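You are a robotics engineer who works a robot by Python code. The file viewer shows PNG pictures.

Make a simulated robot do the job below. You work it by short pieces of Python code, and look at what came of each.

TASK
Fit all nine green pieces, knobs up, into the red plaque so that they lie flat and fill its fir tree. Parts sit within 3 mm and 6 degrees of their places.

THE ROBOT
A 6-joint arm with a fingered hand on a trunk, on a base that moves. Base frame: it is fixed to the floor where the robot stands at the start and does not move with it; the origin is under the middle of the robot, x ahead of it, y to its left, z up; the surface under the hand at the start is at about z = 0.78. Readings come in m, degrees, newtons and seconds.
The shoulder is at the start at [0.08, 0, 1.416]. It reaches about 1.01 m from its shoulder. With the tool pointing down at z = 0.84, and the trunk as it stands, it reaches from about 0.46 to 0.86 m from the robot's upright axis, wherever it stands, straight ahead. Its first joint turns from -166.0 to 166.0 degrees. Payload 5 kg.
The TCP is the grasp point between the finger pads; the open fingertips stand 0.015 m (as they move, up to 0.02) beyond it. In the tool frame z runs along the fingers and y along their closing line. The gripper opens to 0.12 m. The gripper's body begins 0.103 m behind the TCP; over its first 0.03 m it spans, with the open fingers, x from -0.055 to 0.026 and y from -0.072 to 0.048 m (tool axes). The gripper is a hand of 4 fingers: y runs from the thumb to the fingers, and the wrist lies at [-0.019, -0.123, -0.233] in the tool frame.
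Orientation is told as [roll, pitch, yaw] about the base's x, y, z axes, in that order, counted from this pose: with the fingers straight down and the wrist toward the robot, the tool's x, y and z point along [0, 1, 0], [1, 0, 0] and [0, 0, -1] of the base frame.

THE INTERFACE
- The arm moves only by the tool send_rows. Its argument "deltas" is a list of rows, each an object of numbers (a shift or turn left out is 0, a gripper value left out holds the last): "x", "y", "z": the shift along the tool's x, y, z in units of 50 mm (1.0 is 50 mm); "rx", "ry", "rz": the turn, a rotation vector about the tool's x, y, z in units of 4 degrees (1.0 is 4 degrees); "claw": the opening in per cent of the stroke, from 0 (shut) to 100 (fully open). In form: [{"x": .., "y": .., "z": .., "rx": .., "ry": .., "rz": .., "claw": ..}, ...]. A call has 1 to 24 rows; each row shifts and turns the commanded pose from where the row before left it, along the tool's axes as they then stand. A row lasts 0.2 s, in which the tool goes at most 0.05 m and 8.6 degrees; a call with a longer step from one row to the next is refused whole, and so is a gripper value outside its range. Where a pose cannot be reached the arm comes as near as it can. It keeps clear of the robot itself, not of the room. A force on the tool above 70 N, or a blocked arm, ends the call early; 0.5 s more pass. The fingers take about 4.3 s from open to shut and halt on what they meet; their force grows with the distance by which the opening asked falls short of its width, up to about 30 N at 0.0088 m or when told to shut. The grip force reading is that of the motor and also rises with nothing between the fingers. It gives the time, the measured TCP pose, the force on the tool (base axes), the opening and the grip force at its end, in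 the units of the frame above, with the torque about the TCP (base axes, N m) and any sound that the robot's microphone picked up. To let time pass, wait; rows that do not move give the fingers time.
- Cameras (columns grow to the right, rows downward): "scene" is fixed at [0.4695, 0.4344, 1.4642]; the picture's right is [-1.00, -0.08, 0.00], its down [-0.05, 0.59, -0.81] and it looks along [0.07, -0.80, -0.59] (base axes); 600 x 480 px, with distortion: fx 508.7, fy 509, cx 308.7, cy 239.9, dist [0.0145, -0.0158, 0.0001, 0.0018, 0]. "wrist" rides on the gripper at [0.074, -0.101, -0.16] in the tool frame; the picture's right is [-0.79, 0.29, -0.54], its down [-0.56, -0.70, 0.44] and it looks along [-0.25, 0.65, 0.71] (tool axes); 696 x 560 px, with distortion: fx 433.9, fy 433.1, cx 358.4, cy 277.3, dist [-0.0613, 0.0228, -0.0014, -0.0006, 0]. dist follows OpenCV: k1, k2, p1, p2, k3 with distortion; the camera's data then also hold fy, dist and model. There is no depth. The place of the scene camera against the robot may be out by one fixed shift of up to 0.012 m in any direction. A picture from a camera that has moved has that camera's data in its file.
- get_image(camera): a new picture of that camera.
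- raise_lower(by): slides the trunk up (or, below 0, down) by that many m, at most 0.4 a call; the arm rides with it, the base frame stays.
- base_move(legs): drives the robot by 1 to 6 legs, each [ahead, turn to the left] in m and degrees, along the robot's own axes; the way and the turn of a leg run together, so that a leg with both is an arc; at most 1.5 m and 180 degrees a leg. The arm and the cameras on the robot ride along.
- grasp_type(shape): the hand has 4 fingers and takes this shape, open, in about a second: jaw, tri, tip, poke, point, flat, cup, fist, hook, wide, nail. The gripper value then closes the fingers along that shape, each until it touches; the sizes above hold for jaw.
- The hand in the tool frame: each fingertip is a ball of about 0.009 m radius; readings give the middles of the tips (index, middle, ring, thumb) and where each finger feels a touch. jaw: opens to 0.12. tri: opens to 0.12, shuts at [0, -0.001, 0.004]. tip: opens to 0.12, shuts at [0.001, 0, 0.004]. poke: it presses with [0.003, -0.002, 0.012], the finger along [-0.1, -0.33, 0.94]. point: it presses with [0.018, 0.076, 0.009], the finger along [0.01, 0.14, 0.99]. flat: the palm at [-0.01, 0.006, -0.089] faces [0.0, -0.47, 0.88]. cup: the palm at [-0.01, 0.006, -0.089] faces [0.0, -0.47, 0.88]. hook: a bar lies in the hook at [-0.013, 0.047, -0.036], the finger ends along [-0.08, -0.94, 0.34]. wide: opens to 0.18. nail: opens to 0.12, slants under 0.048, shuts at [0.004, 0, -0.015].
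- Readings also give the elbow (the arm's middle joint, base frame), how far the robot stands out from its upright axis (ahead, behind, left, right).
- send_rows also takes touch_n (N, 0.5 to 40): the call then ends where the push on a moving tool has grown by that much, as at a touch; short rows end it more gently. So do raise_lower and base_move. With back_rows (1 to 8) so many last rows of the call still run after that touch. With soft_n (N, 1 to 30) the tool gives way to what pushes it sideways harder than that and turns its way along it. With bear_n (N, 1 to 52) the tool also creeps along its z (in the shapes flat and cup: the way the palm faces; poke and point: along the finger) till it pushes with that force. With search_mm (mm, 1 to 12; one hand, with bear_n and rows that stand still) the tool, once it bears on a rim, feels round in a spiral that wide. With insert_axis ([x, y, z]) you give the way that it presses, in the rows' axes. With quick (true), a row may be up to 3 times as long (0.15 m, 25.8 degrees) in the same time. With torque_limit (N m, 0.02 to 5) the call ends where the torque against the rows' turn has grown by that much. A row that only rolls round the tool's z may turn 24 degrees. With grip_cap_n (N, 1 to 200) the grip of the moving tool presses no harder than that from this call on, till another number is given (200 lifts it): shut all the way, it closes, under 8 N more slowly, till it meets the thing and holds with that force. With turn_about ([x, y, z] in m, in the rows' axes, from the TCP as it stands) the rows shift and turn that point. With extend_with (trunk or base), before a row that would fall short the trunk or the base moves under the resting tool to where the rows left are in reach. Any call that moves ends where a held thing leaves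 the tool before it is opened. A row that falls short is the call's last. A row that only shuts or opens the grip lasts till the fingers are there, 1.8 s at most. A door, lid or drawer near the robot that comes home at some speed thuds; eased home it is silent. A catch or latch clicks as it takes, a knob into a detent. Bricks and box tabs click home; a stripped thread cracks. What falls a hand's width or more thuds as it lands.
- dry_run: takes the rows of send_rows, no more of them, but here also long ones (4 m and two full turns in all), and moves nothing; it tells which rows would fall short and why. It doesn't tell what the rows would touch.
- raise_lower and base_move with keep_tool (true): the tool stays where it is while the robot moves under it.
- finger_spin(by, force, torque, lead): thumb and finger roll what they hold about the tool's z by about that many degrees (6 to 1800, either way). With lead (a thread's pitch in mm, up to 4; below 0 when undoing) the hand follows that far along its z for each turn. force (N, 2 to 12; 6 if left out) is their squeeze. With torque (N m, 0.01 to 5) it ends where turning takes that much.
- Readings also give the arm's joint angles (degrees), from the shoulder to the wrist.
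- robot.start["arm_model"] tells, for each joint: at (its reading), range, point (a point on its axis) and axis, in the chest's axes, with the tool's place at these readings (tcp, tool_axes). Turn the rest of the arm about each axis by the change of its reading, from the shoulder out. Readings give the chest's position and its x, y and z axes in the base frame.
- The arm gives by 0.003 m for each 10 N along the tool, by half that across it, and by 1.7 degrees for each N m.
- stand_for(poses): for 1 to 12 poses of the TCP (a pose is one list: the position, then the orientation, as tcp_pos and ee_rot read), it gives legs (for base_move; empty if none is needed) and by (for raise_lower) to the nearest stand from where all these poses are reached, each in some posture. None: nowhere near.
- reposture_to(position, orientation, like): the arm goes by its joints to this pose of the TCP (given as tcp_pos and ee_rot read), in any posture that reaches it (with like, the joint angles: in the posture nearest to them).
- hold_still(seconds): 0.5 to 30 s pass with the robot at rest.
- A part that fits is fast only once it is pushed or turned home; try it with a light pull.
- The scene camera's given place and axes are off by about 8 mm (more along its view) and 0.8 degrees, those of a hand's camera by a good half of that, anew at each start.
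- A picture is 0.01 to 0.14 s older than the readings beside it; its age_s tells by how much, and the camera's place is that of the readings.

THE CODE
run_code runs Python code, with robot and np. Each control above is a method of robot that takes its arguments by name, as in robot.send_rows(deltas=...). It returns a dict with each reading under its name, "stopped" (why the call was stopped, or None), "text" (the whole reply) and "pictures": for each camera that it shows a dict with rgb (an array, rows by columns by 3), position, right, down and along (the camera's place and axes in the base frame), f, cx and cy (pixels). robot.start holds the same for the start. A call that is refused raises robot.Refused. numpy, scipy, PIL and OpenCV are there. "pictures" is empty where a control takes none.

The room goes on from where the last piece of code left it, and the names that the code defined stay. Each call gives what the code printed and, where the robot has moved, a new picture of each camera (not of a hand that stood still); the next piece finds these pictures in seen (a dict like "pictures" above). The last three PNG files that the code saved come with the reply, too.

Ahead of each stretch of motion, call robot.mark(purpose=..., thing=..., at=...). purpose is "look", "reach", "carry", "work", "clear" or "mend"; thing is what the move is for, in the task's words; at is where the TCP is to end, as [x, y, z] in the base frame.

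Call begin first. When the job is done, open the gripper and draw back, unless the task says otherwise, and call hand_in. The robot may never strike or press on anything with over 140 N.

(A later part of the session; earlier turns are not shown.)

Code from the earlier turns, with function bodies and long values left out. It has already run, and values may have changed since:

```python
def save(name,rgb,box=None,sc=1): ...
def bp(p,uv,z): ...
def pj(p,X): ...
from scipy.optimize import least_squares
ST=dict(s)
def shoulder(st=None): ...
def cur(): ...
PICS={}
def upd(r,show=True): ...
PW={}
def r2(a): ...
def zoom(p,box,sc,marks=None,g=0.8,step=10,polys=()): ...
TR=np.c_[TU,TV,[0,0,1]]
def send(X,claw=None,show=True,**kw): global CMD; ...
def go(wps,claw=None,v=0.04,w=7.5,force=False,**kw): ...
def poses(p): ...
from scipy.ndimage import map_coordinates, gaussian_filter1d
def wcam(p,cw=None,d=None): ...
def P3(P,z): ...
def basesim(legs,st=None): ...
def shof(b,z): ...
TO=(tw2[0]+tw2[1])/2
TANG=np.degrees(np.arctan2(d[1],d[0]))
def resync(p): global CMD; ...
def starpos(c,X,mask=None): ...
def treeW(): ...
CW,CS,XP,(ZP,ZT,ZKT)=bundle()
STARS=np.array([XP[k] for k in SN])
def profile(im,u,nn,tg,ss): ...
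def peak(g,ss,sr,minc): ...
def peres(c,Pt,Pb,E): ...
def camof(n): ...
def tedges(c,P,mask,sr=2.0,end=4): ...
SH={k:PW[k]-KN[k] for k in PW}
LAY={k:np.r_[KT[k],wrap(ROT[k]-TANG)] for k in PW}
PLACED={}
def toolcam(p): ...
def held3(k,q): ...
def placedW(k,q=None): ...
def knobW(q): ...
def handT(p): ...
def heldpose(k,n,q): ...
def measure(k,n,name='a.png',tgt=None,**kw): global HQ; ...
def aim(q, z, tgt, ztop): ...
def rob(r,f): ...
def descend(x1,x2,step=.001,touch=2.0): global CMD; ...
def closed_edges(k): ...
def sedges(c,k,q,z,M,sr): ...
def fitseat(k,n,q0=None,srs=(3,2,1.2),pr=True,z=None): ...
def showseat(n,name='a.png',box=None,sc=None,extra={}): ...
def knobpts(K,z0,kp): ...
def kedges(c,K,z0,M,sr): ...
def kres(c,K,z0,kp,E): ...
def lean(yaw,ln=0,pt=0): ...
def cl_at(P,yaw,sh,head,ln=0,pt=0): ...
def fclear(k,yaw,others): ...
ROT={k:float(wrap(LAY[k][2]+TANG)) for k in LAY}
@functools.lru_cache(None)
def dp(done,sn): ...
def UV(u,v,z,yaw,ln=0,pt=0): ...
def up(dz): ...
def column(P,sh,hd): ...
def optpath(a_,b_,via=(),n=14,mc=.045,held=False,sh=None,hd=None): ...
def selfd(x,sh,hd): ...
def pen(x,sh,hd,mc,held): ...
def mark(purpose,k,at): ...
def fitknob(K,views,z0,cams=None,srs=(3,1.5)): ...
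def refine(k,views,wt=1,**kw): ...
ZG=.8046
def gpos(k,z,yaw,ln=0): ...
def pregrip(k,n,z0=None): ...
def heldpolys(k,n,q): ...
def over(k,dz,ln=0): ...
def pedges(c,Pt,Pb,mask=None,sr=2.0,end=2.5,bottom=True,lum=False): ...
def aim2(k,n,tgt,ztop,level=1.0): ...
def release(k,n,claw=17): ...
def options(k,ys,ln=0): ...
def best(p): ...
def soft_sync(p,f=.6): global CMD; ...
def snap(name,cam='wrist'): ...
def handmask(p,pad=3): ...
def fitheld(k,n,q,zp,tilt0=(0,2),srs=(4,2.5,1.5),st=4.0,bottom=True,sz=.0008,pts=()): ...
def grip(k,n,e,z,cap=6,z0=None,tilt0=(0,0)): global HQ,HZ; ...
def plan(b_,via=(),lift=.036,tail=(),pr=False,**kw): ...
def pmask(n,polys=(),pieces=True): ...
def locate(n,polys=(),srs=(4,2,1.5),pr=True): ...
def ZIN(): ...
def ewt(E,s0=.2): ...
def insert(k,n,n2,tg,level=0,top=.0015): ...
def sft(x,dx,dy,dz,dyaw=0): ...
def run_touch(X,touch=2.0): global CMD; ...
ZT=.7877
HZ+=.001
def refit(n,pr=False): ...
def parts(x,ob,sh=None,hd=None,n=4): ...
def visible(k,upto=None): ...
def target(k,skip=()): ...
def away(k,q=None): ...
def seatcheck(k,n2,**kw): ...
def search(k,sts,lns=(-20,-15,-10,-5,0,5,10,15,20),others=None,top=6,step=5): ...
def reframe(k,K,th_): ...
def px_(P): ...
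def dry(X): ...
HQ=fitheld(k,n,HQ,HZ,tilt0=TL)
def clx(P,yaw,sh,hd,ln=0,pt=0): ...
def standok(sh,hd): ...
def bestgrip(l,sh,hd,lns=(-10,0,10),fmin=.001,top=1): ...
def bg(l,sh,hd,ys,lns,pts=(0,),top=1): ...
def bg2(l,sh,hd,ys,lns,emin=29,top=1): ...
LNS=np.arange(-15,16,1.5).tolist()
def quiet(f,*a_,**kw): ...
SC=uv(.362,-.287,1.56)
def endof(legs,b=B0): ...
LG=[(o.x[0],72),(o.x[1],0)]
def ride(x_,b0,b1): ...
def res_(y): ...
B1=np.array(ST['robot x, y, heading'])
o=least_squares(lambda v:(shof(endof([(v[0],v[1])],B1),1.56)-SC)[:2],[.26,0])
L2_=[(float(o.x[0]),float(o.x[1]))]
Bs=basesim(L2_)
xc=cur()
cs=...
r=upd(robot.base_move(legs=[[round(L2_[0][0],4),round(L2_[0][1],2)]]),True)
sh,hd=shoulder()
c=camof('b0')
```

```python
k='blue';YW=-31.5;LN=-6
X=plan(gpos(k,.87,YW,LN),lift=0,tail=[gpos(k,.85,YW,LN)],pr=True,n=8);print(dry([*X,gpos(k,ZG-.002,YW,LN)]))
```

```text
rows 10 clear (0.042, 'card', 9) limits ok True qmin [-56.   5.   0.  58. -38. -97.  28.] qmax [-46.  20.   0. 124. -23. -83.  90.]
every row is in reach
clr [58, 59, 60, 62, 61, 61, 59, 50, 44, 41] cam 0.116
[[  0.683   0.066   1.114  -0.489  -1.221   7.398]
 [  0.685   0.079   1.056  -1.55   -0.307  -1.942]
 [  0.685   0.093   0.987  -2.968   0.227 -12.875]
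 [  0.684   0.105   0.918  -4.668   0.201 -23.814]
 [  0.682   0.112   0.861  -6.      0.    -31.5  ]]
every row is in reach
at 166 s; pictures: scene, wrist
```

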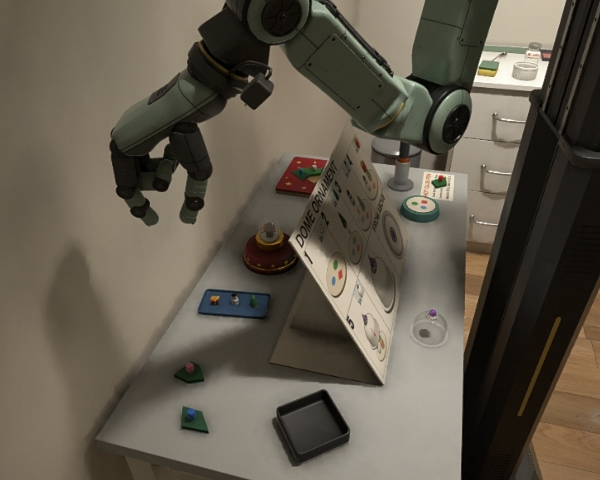

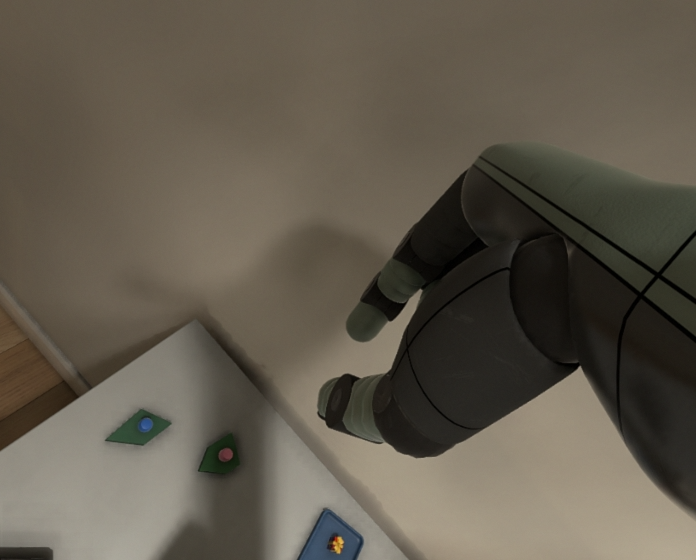

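```python
mark('reach',k,gpos(k,ZG,YW,LN));r=send(X)
p=snap('b1');soft_sync(p);poses(p)
im=refine(k,['y2','y3','b0','b1']);save('b.png',im);print(np.round(SH[k]*1000,1).tolist(),ROT[k],ST['chest position'])
```

```text
t 168.2 | stopped None | tcp_pos [0.6934, -0.0081, 0.8473] | ee_rot [-6.1, 0.0, -31.5] | contact_force [0.2, 0.3, 0.5] | width 0.0228 | gripper_force 0.1 {"joints allow a turn about the tool's z of": [30.0, -160.0]}
 cmd [  0.6927  -0.0079   0.8489  -6.0589   0.0169 -31.4878] 
 tcp [  0.6934  -0.0081   0.8473  -6.1      0.     -31.5   ] 
 cam [  0.694   -0.0087   0.8483  -6.0837   0.0312 -31.4632] 
 fk  [  0.6931  -0.0069   0.8487  -6.1106   0.0533 -31.4761]
blue n [183, 217, 68, 133] rms [0.18, 0.16, 0.25, 0.17] off [[0.2, -0.1], [0.3, 0.3], [-0.0, -0.9], [-0.9, 0.5]] 
   len [35.  33.1 36.3 42.7] ang [109.5  64.  132.7  53.8]
knob [ 0.6891 -0.0056] n [33] res 0.35
wall gap, piece gap [0.8539 1.0544]
blue [ 0.016  -0.0417 97.1414] {'w9': [0.9, 0.8], 'w10': [0.8, 0.9], 'orange': [1.0, 1.0], 'yellow': [1.1, 1.1]}
[[13.3, 13.6], [20.7, -20.6], [-11.5, -12.8], [-29.1, 19.0]] 86.55086698969762 [0.2232, -0.3438, 1.5617]
at 168 s; pictures: scene, wrist, b.png
```

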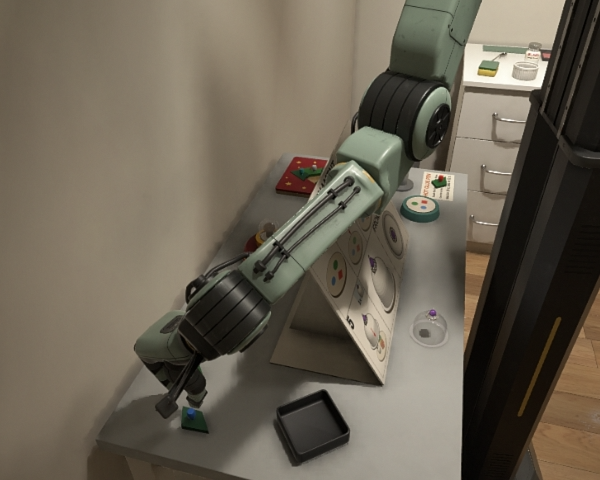

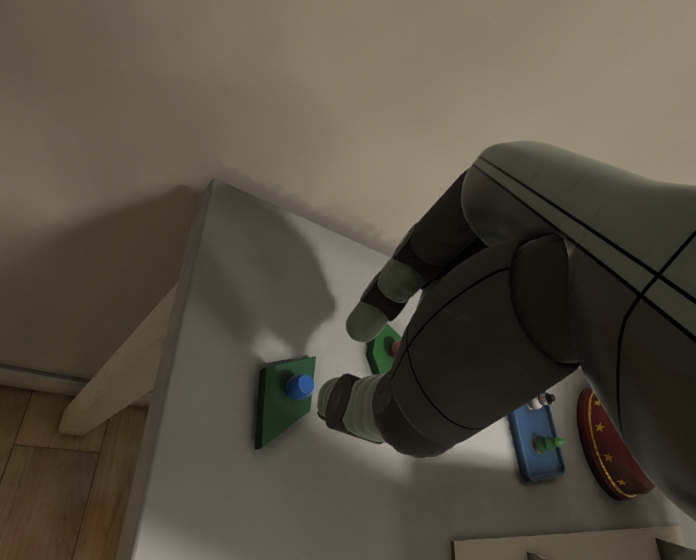

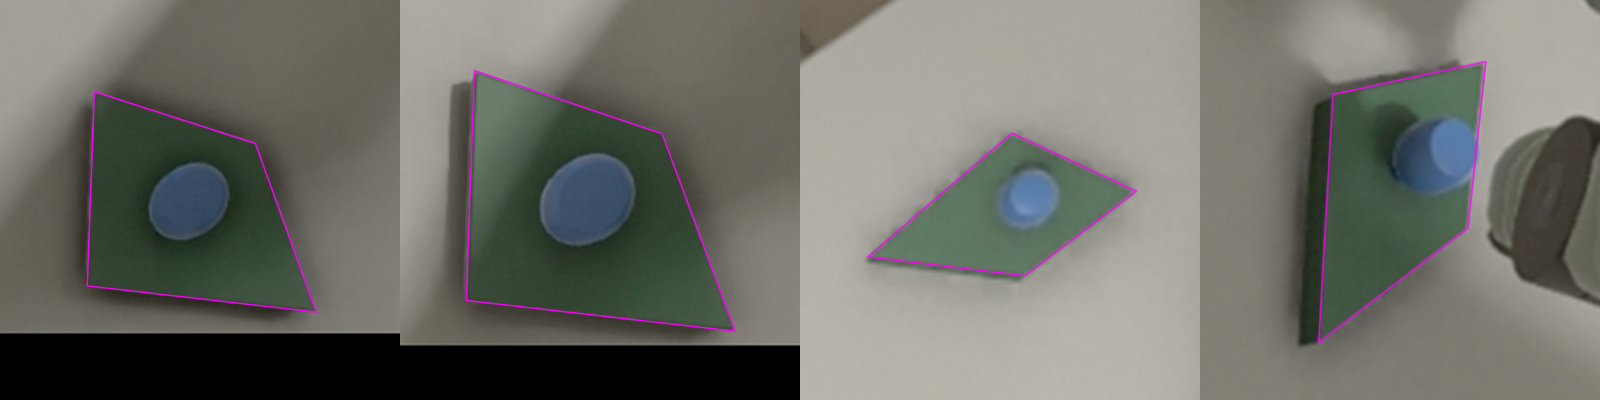

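```python
go([gpos(k,ZG+.0015,YW,LN)],claw=18,v=.014);e,z=pregrip(k,'b2');poses(PICS['b2'])
```

```text
rows 6 clear (0.033, 'card', 4) limits ok True qmin [-56.  20.   0.  45. -39. -82.  91.] qmax [-56.  23.   0.  58. -38. -75.  97.]
t 169.8 | stopped None | tcp_pos [0.6912, -0.0048, 0.8077] | ee_rot [-6.0, 0.0, -31.5] | contact_force [-0.6, -0.1, 0.0] | width 0.0217 | gripper_force 0.0 {"joints allow a turn about the tool's z of": [10.0, -150.0]}
knob [ 0.6899 -0.0054] n [21] res 0.23
knob off the pinch point (fwd,left) mm [ 1.4 -1.5] tcp z 0.8072 [[0.0016, 0.0205, 0.0051], [0.0002, -0.0213, 0.0028]]
 cmd [  0.6902  -0.0068   0.8062  -6.       0.     -31.5   ] 
 tcp [  0.6912  -0.0048   0.8077  -6.       0.     -31.5   ] 
 cam [  0.6909  -0.0059   0.8064  -6.0282   0.0051 -31.5216] 
 fk  [  0.6898  -0.0033   0.8075  -5.9645   0.1378 -31.4273]
at 170 s; pictures: scene, wrist, a.png
```

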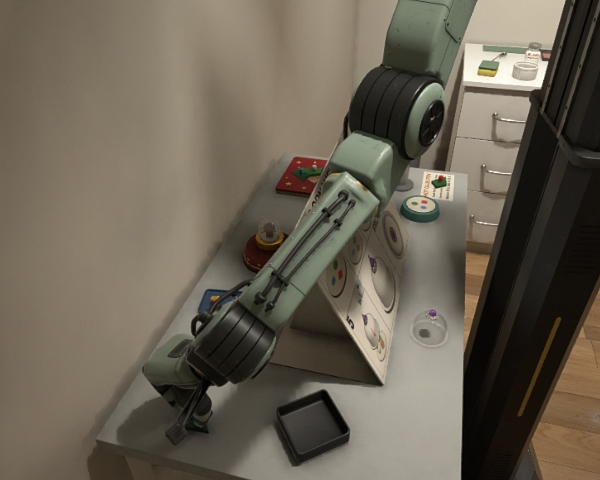

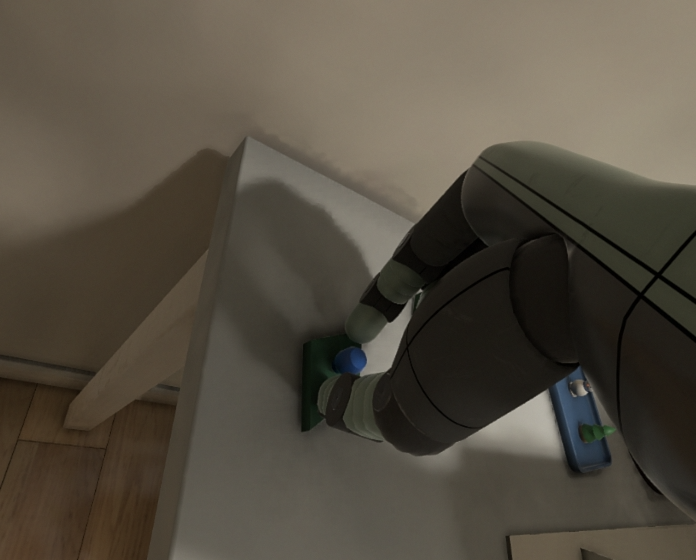

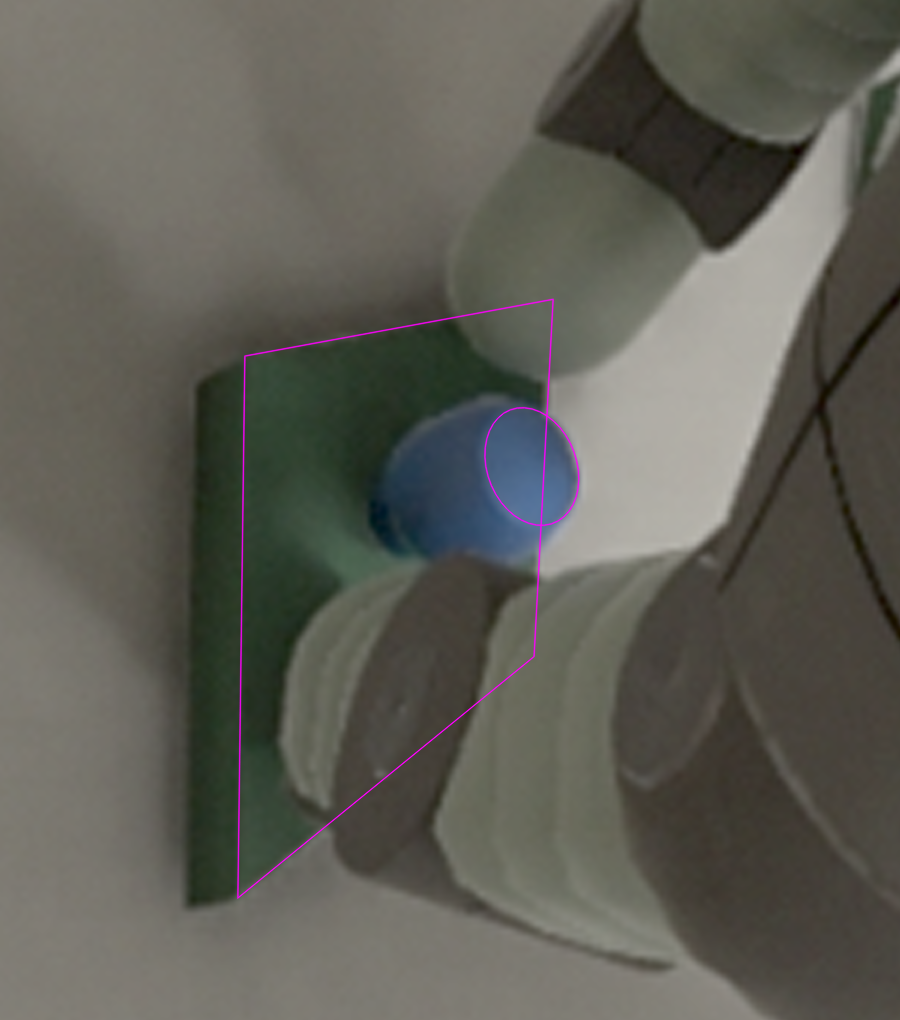

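```python
TL=(6,1);grip(k,'b3',e*.8,z-.0006,tilt0=(6,0));poses(PICS['b3']);print(over(k,.025,LN))
X=plan(over(k,.045,LN),[UV(.69,.07,1.0,-20),UV(.69,-.10,1.06,-8),UV(.69,-.28,1.07,0),UV(.69,-.45,1.04,15),UV(.66,-.60,.95,38)],tail=[over(k,.024,LN)],pr=True,held=True,mc=.05,n=18)
```

```text
t 171.2 | stopped None | tcp_pos [0.6908, -0.0078, 0.8049] | ee_rot [-6.0, 0.0, -31.5] | contact_force [-0.2, 0.0, 0.2] | width 0.0066 | gripper_force 5.5 {'touch': [[0.0019, 0.006, 0.0062], None, None, [0.0005, -0.0065, 0.0029]], "joints allow a turn about the tool's z of": [10.0, -140.0]}
[[0.0017, 0.0127, 0.0049], [0.0001, -0.0152, 0.0031]] -0.017350476529136537
held [ -1.13   2.05 -17.59  30.01   4.69   1.78] sd [0.3 0.2 0.5 0.3 0.8 0.7] knob 14 0.29 {(3, 1.0): (39, 0.02), (2, 0.0): (12, 0.03), (3, 0.0): (37, 0.14), (0, 0.0): (11, 0.08)}
 cmd [  0.6905  -0.0084   0.8042  -6.       0.     -31.5   ] 
 tcp [  0.6908  -0.0078   0.8049  -6.       0.     -31.5   ] 
 cam [  0.6907  -0.0081   0.8052  -5.9959   0.0144 -31.4893] 
 fk  [  0.6907  -0.0069   0.806   -6.0032   0.0923 -31.5742]
[ 0.4789 -0.7696  0.8459 -6.      0.     56.5452]
rows 24 clear (0.033, 'card', 0) limits ok True qmin [ -56.  -13.    0.   45.  -39. -102. -140.] qmax [ 78.  27.   0. 126.  33. -76.  96.]
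every row is in reach
clr [32, 34, 37, 41, 48, 56, 55, 51, 48, 52, 50, 49, 48, 49, 49, 54, 52, 48, 64, 71, 70, 65, 70, 62] cam 0.055
[[  0.682   0.112   0.811  -6.      0.    -31.5  ]
 [  0.682   0.112   0.837  -6.      0.    -31.5  ]
 [  0.668   0.072   0.899  -6.266   1.508 -25.18 ]
 [  0.671  -0.003   0.95   -5.147   6.46  -15.975]
 [  0.678  -0.088   0.98   -3.67   11.879  -6.841]
 [  0.677  -0.178   0.993  -2.61   16.24    2.175]
 [  0.675  -0.269   0.991  -2.82   17.776  11.042]
 [  0.673  -0.358   0.974  -5.119  15.123  19.684]
 [  0.662  -0.444   0.947  -7.86   10.708  28.492]
 [  0.645  -0.529   0.916  -7.83    6.57   38.132]
 [  0.624  -0.612   0.887  -6.685   2.731  48.47 ]
 [  0.605  -0.675   0.859  -6.      0.     56.545]]
at 171 s; pictures: scene, wrist, a.png
```

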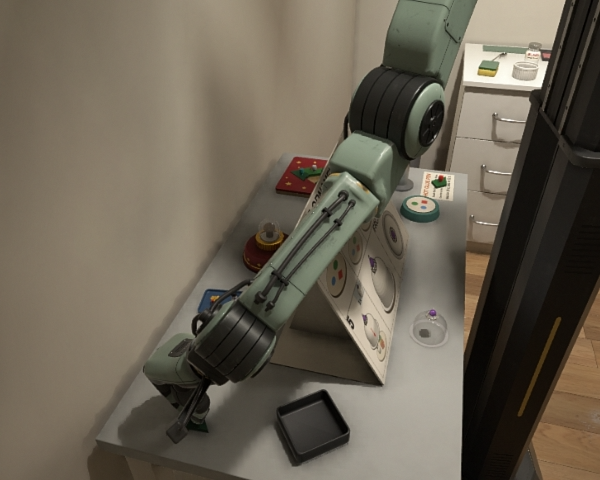

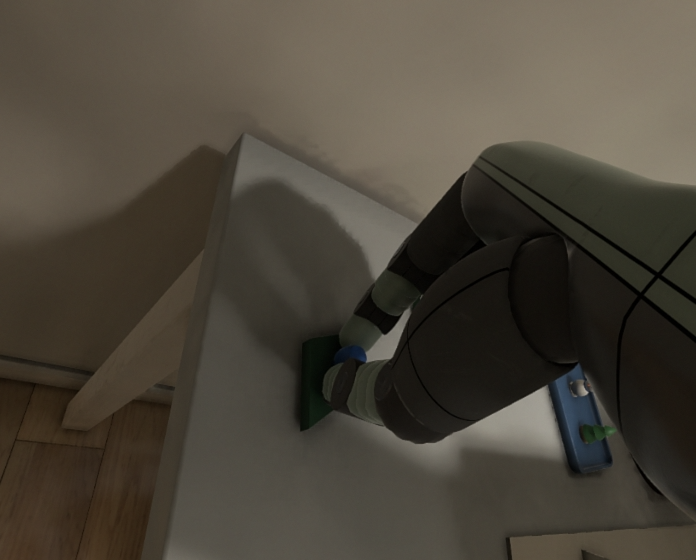

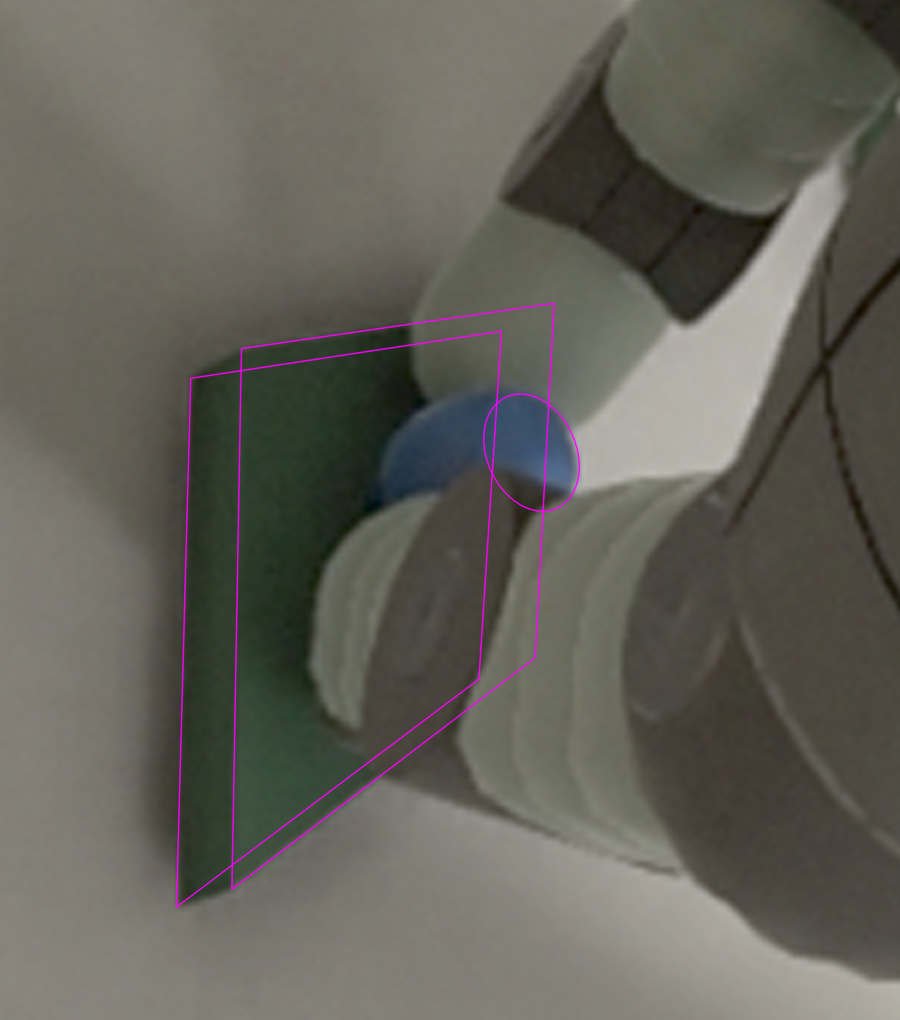

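```python
tx=dry([*X[::2],X[-1],over(k,-.008,LN),over(k,-.008,LN)+[0,-.002,0,0,0,2]]);print(tx);assert 'every row' in tx
mark('carry',k,over(k,-.006,LN));r=send(X)
n='b4';p=snap(n);poses(p);print(p['pin'],ST['chest position'])
HQ=fitheld(k,n,HQ,HZ,tilt0=TL,st=2)
locate(n,heldpolys(k,n,HQ)[:2],srs=(7,4,2,1.5));tg=target(k)
q,z=measure(k,n,tgt=tg,sz=.0005,tilt0=TL,st=2);showseat(n,'b.png')
```

```text
every row is in reach
t 176.8 | stopped None | tcp_pos [0.4782, -0.7679, 0.8445] | ee_rot [-5.8, 0.1, 56.4] | contact_force [-0.4, 0.0, -0.5] | width 0.0055 | gripper_force 5.6 {'touch': [[0.0007, 0.0062, 0.005], None, None, [0.0008, -0.0066, 0.0039]], "joints allow a turn about the tool's z of": [290.0, -40.0]}
 cmd [ 0.4789 -0.7696  0.8449 -6.      0.     56.5452] 
 tcp [ 0.4782 -0.7679  0.8445 -5.8     0.1    56.4   ] 
 cam [ 0.4786 -0.7707  0.8459 -5.8602  0.1474 56.4687] 
 fk  [ 0.478  -0.7672  0.8454 -5.7627  0.1018 56.499 ]
[-0.001   0.0006] [0.2231, -0.3437, 1.5617]
held [ -0.97   2.25 -17.81  31.42   6.14   0.87] sd [0.4 0.2 0.5 0.8 1.1 1.4] knob 15 0.28 {(3, 1.0): (40, -0.01), (2, 0.0): (13, -0.04), (3, 0.0): (43, 0.55)}
loc [-0.02 -0.    0.61 -0.79 -0.59 -0.02] stars 0 {0: 0.01, 9: 0.06, 10: 0.01}
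target [ 0.13  0.13 -0.25] {'w9': [1.0, 1.0], 'w10': [0.8, 1.0], 'orange': [1.3, 0.8], 'yellow': [0.9, 1.0]}
held [ -1.11   2.3  -17.58  31.3    5.89   0.87] sd [0.3 0.2 0.4 0.8 1.1 1.4] knob 15 0.29 {(3, 1.0): (40, -0.0), (2, 0.0): (12, 0.02), (3, 0.0): (44, 0.65)}
loc [-0.02 -0.    0.61 -0.79 -0.59 -0.02] stars 0 {0: 0.01, 9: 0.06, 10: 0.01}
piece-target (mm,mm,deg) [-1.91  0.13  1.41] underside over rim mm 24.3 tilt 1.0 
 gaps {'w9': [2.3, 1.4], 'w10': [-0.4, -1.2], 'orange': [3.9, 2.6], 'yellow': [0.4, -0.3]}
at 177 s; pictures: scene, wrist, a.png, b.png
```

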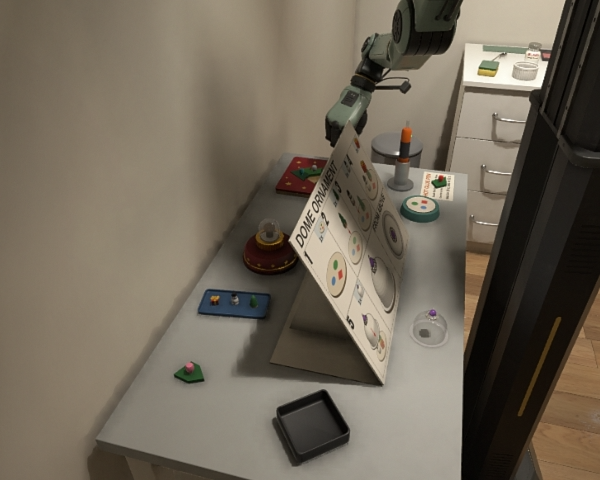

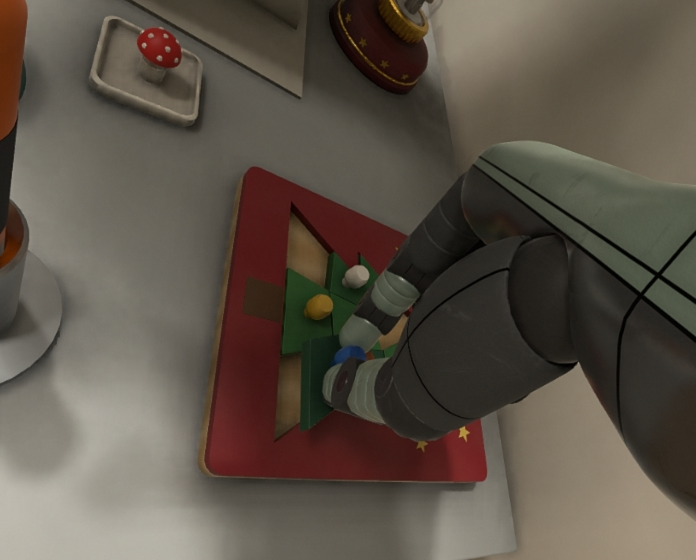

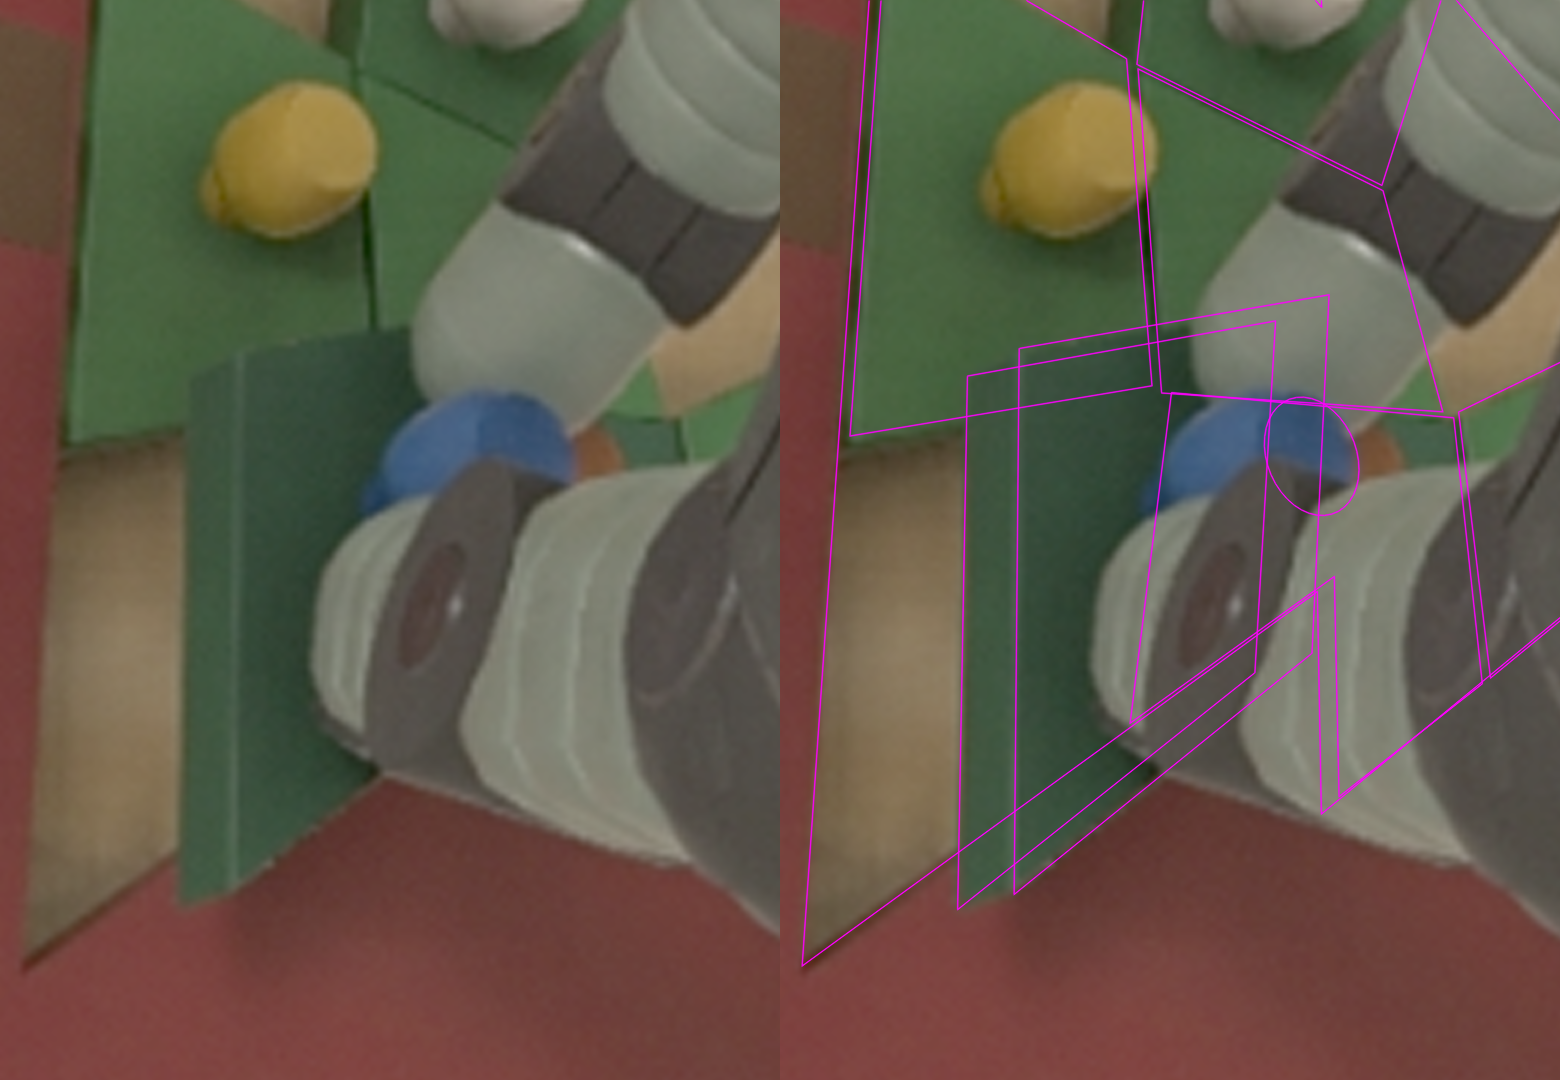

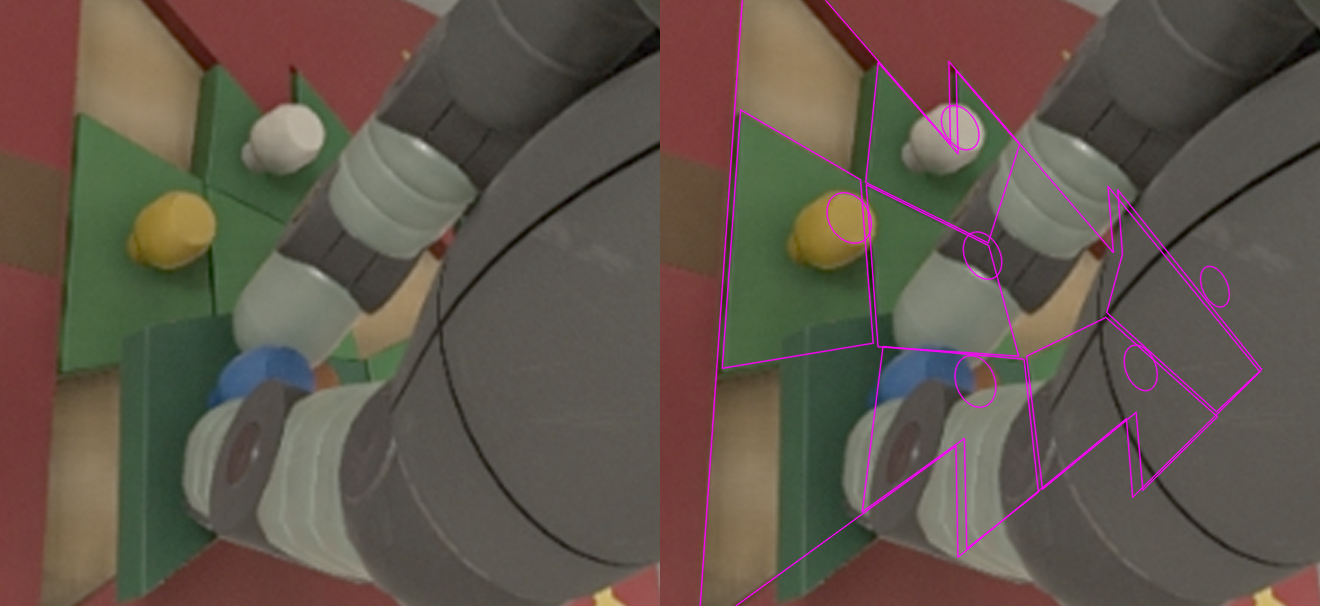

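```python
c=camof('g8')
def tf(P): return (np.atleast_2d(P)[:,:2]-TO)@r2(TANG)
print(tf(bp(c,[[100,241],[83,278],[141,299],[156,260]],ZP)).round(4))
print(tf(bp(c,[[130,143],[10,365],[200,140],[380,228],[30,513],[400,549],[457,520],[453,450]],ZP)).round(4))
save('a.png',zoom(PICS['g8'],(0,100,480,560),2,None,.6,0))
```

```text
[[-0.0247  0.0097]
 [-0.0243 -0.0092]
 [-0.0017 -0.0103]
 [-0.0017  0.0101]]
[[-0.0322  0.0685]
 [-0.0327 -0.0486]
 [-0.0032  0.0922]
 [ 0.1178  0.0908]
 [-0.0098 -0.0908]
 [ 0.1321 -0.0909]
 [ 0.1682 -0.0764]
 [ 0.1688 -0.0422]]
at 177 s; pictures: a.png
```

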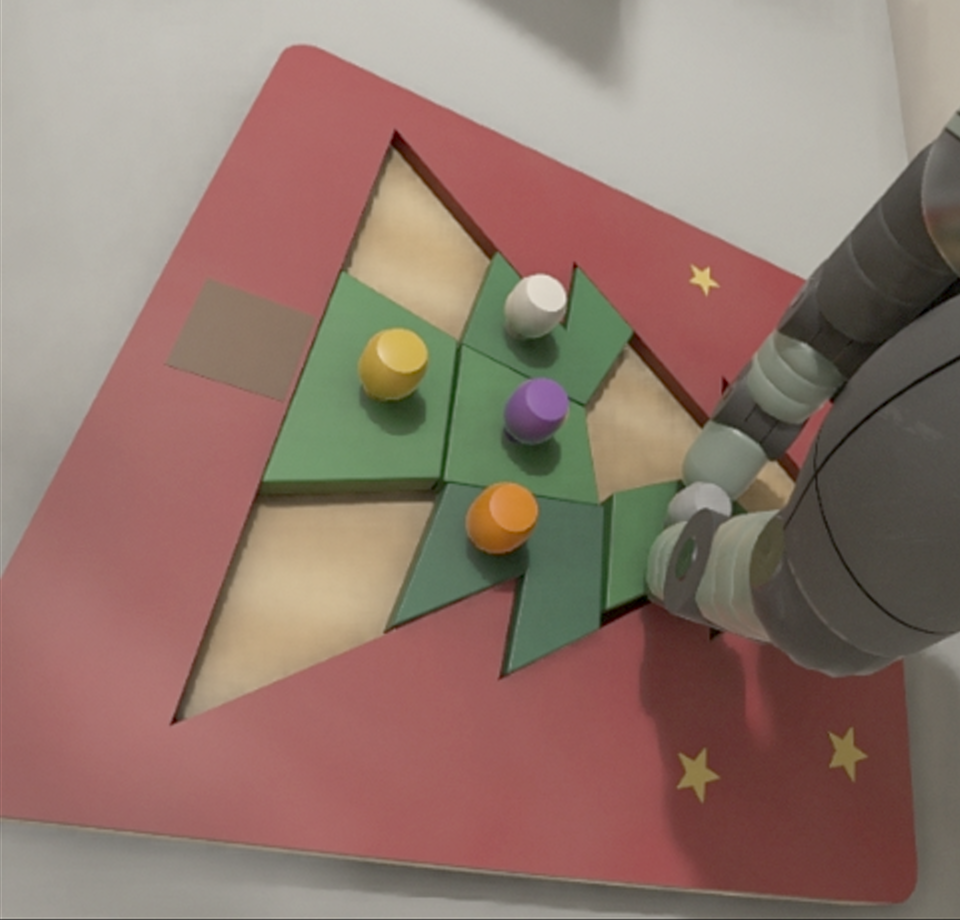

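```python
def rectW(v): return P3(np.array([[v[0],v[3]],[v[1],v[3]],[v[1],v[2]],[v[0],v[2]]])@r2(TANG).T+TO,ZP)
TRK=np.array([-.0245,-.0017,-.010,.010]);OUT=np.array([-.0325,.1685,-.091,.091])
def redges(c,P,mask,sr,outer):
    im=c['rgb'].astype(float);out=[];ss=np.arange(-sr-3,sr+3.01,.25);ctr=P.mean(0)
    for i in range(4):
        if not outer and i==1: continue
        A_,B_=P[i],P[(i+1)%4];L=np.linalg.norm(B_-A_);e_=(B_-A_)/L;no=(A_+B_)/2-ctr;no/=np.linalg.norm(no);m0=.012 if outer else .003
        for s_ in np.arange(m0,L-m0,.004 if outer else .0015):
            Q=A_+s_*e_;d_=(Q-c['position']);dz=d_@c['along']
            if dz<.05 or abs(d_@c['right'])>.95*dz or abs(d_@c['down'])>.8*dz: continue
            um=pj(c,[Q,Q+e_*.001,Q+no*.001,Q-[0,0,.015]]);u=um[0]
            if not(7<u[0]<688 and 7<u[1]<552) or mask[int(round(u[1])),int(round(u[0]))]: continue
            tg_=(um[1]-u)/np.linalg.norm(um[1]-u);nn=np.array([-tg_[1],tg_[0]]);nn*=np.sign(nn@(um[2]-u))
            if outer and nn@(um[3]-u)>0: continue
            pr=profile(im,u,nn,tg_,ss);fg=pr[:5].mean(0) if outer else pr[-5:].mean(0)
            if fg[0]<1.5*fg[1]: continue
            o=peak(gaussian_filter1d(pr[:,1] if outer else pr[:,0]-pr[:,1],2.2 if outer else 3.5,order=1)*4,ss,sr,1.5)
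            if o is not None: out.append((i,*(u+o*nn),0,1))
    return np.array(out).reshape(-1,5)
def obs(n,polys,sr):
    p=PICS[n];c=wcam(p,d=p['d']);M=pmask(n,polys);M2=pmask(n,polys,False);P=P3(treeW(),ZP)
    so=[(i,u) for i in range(6) for u in [starpos(c,STARS[i],M)] if u is not None and np.linalg.norm(u-pj(c,STARS[i])[0])<sr+1]
    return tedges(c,P,M,sr),redges(c,rectW(TRK),M2,sr,False),redges(c,rectW(OUT),M2,sr,True),so
def lres(n,d,O,sr,trk=None,out=None,stars=None):
    c=wcam(PICS[n],d=d);stars=STARS if stars is None else stars
    Ps=[P3(treeW(),ZP),rectW(TRK if trk is None else trk),rectW(OUT if out is None else out)]
    return np.concatenate([rob(peres(c,P,P,E),sr/2)*ewt(E,s_) for P,E,s_ in zip(Ps,O,(.12,.2,.12)) if len(E)]+[(pj(c,stars[i])[0]-u)/.25 for i,u in O[3]]+[d/np.r_[.0015,.0015,.004,.0015,.0015,.0007]])
VW=['y9','p7','o12','w7','g4','g7','g8','g10','t4','t7','m2','b4']
PICS['m2']['d']=np.zeros(6);PICS['g4']['d']=np.zeros(6);wcam(PICS['m2'])
HPOLY={n_:[] for n_ in VW};HPOLY['b4']=heldpolys('blue','b4',HQ)[:2];STARS0=np.array(STARS).copy()
for sr in (3,1.5):
    OO={n_:obs(n_,HPOLY[n_]+([np.array([[270,340],[390,320],[390,420],[290,420]],float)] if n_ in('y9','g7','t4') else []),sr) for n_ in VW}
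    def res_(y):
        st_=STARS0+np.c_[y[8:20].reshape(6,2),np.zeros(6)]
        return np.concatenate([lres(n_,d,OO[n_],sr,y[:4],y[4:8],st_) for n_,d in zip(VW,y[20:].reshape(-1,6))]+[(y[:8]-np.r_[TRK,OUT])/.003,y[8:20]/.0005])
    y_=least_squares(res_,np.r_[TRK,OUT,np.zeros(12),np.concatenate([PICS[n_]['d'] for n_ in VW])],x_scale=.001).x
    TRK,OUT=y_[:4],y_[4:8];STARS=STARS0+np.c_[y_[8:20].reshape(6,2),np.zeros(6)]
    for n_,d in zip(VW,y_[20:].reshape(-1,6)): PICS[n_]['d']=d
print((y_[:20]*1000).round(2))
def lrep(n,O):
    c=wcam(PICS[n],d=PICS[n]['d']);print('loc',n,(PICS[n]['d']*1000).round(2),'stars',len(O[3]),*[{int(i):round(float(np.median((peres(c,P,P,E)/E[:,4])[E[:,0]==i])),2) for i in set(E[:,0])} for P,E in zip([P3(treeW(),ZP),rectW(TRK),rectW(OUT)],O)])
for n_ in VW: lrep(n_,OO[n_])
```

```text
[-23.89  -1.7  -11.04  11.2  -31.86 168.39 -90.03  90.2   -0.14   0.21
  -0.06   0.34  -0.11   0.36  -0.    -0.    -0.19   0.3   -0.33   0.33]
loc y9 [ 0.23  0.03  0.15 -0.15  0.08  0.15] stars 5 {2: -0.12} {} {1: 0.04, 2: -0.04}
loc p7 [-0.56 -0.78 -0.62 -0.05  0.57  0.02] stars 1 {9: -0.08, 2: 0.06, 10: -0.1} {0: -0.19, 2: 0.11, 3: -0.16} {0: 0.02, 1: 0.06, 3: 0.11}
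loc o12 [-0.4   0.63  0.8   0.28 -0.2  -0.04] stars 3 {0: -0.22, 9: -0.05, 2: -0.1, 10: -0.25} {0: 0.2, 2: 0.07, 3: 0.27} {0: 0.13, 1: 0.06, 2: 0.04}
loc w7 [-1.2  -0.93  2.19  0.61  0.06 -0.62] stars 3 {0: -0.19, 9: 0.02, 2: -0.27, 10: -0.22} {0: 0.18, 2: -0.33, 3: 0.29} {1: 0.03, 2: 0.12}
loc g4 [-0.27  0.48  1.02 -0.54  0.08  0.34] stars 0 {0: 0.39} {} {0: -0.05, 3: 0.09}
loc g7 [-1.12 -2.01 -0.19 -0.5  -0.36  0.12] stars 3 {0: -0.0, 9: -0.01, 2: 0.06, 10: 0.24} {0: -0.14, 2: 0.17, 3: -0.19} {0: 0.01, 1: -0.06, 3: -0.05}
loc g8 [-0.57 -1.3  -1.36 -1.07  0.06 -0.02] stars 3 {0: -0.04, 9: 0.0, 2: 0.1, 10: 0.1} {0: -0.07, 2: 0.05, 3: -0.22} {0: -0.02, 1: 0.09, 3: 0.01}
loc g10 [-0.18 -1.85 -1.09 -0.8  -0.03  0.17] stars 2 {0: -0.02, 9: -0.0, 2: 0.09, 10: 0.04} {0: -0.12, 2: 0.01, 3: -0.2} {0: -0.0, 1: 0.07, 3: 0.01}
loc t4 [ 0.41 -0.11  0.88  0.1  -0.11  0.54] stars 3 {0: 0.45, 2: 1.06, 10: 0.09} {} {0: -0.14, 1: 0.03, 2: -0.08}
loc t7 [-0.23 -0.01 -0.97 -0.22  0.08 -0.26] stars 3 {0: 0.4, 2: -0.06, 10: 0.05} {} {0: -0.02, 1: 0.03, 2: -0.02}
loc m2 [-0.22  0.65  0.51 -0.34 -0.07  0.37] stars 5 {0: -0.06, 9: 1.1, 2: 0.03, 10: 0.15} {2: 0.03} {0: 0.18, 1: -1.96, 2: 0.02, 3: -0.16}
loc b4 [ 0.03  1.8   1.22 -0.59 -0.17 -0.2 ] stars 0 {0: -0.12, 9: 0.7, 10: -0.09} {0: 0.07, 2: -0.16, 3: 0.22} {0: 0.03, 1: -0.11}
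at 177 s; pictures: none, as the robot has not moved
```

```python
def locate(n,polys=(),srs=(4,2,1.5),pr=True):
    p=PICS[n];p['d']=np.zeros(6);wcam(p)
    for sr in srs:
        O=obs(n,polys,sr);O[0][O[0][:,4]<1,4]=.1
        p['d']=least_squares(lambda d:lres(n,d,O,sr),p['d'],x_scale=.001).x
    if pr: lrep(n,O)
    return wcam(p,d=p['d'])
acc={l:[] for l in PLACED}
for n_,ls in (('g7',['yellow','purple','orange','white']),('g10',['yellow','purple','orange','white','grey']),('t4',['purple','white','grey']),('t7',['purple','white','grey','teal']),('m2',['purple','white','grey','teal','orange','yellow']),('b4',['yellow'])):
    for l in ls: acc[l].append(fitseat(l,n_,pr=False))
for l in acc: print(l,((np.array(acc[l])-LAY[l])*[1000,1000,1]).round(1).tolist());PLACED[l]=np.mean(acc[l],0)
n='b4';tg=target(k);zp_=lambda x_,y_:(270+x_/6-.5,280+y_/6-.5)
PB=[(0,0,zp_(240,351)),(3,0,zp_(235,891)),(3,1,zp_(181,907)),(0,1,zp_(189,380))]
q,z=measure(k,n,tgt=tg,sz=.0005,tilt0=TL,st=2,pts=PB);showseat('m2','b.png')
```

```text
yellow [[-0.5, -0.2, -0.1], [-0.5, -0.3, -0.1], [-0.5, -0.6, -0.2], [-0.5, -0.2, -0.0]]
purple [[-0.4, -0.9, -0.0], [-0.4, -1.0, -0.3], [-0.5, -0.8, -0.5], [-0.4, -0.8, -0.4], [-0.2, -1.0, 0.1]]
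orange [[0.6, 0.3, -1.4], [0.3, 0.1, -1.0], [0.1, 0.9, -0.4]]
white [[-0.4, -1.4, -0.1], [-0.4, -1.5, -0.0], [-0.3, -1.2, 0.2], [-0.3, -1.2, -0.0], [-0.6, -1.7, -0.1]]
grey [[0.4, -0.3, -0.2], [0.4, -0.3, -0.2], [0.4, -0.2, -0.1], [0.5, -0.1, 0.0]]
teal [[0.0, -0.5, -1.2], [-0.2, 0.8, -1.8]]
target [ 0.1   0.07 -0.23] {'w9': [0.9, 0.9], 'w10': [0.8, 1.0], 'orange': [1.3, 0.8], 'yellow': [0.9, 1.0]}
held [ -0.97   2.18 -17.94  30.94   5.75   1.54] sd [0.2 0.1 0.3 0.4 0.7 0.8] knob 15 0.24 {(3, 1.0): (40, 0.01), (2, 0.0): (13, -0.16), (3, 0.0): (43, 0.63)}
loc b4 [ 0.04  0.96  1.15 -0.48 -0.01 -0.45] stars 0 {0: -0.11, 9: 1.01, 10: -0.12} {0: 0.01, 2: -0.04, 3: 0.23} {0: 0.05, 1: -0.06}
piece-target (mm,mm,deg) [-1.49  0.89  0.98] underside over rim mm 23.53 tilt 1.7 
 gaps {'w9': [2.6, 2.0], 'w10': [-0.2, -0.7], 'orange': [3.3, 2.3], 'yellow': [-0.3, -0.8]}
at 177 s; pictures: a.png, b.png
```

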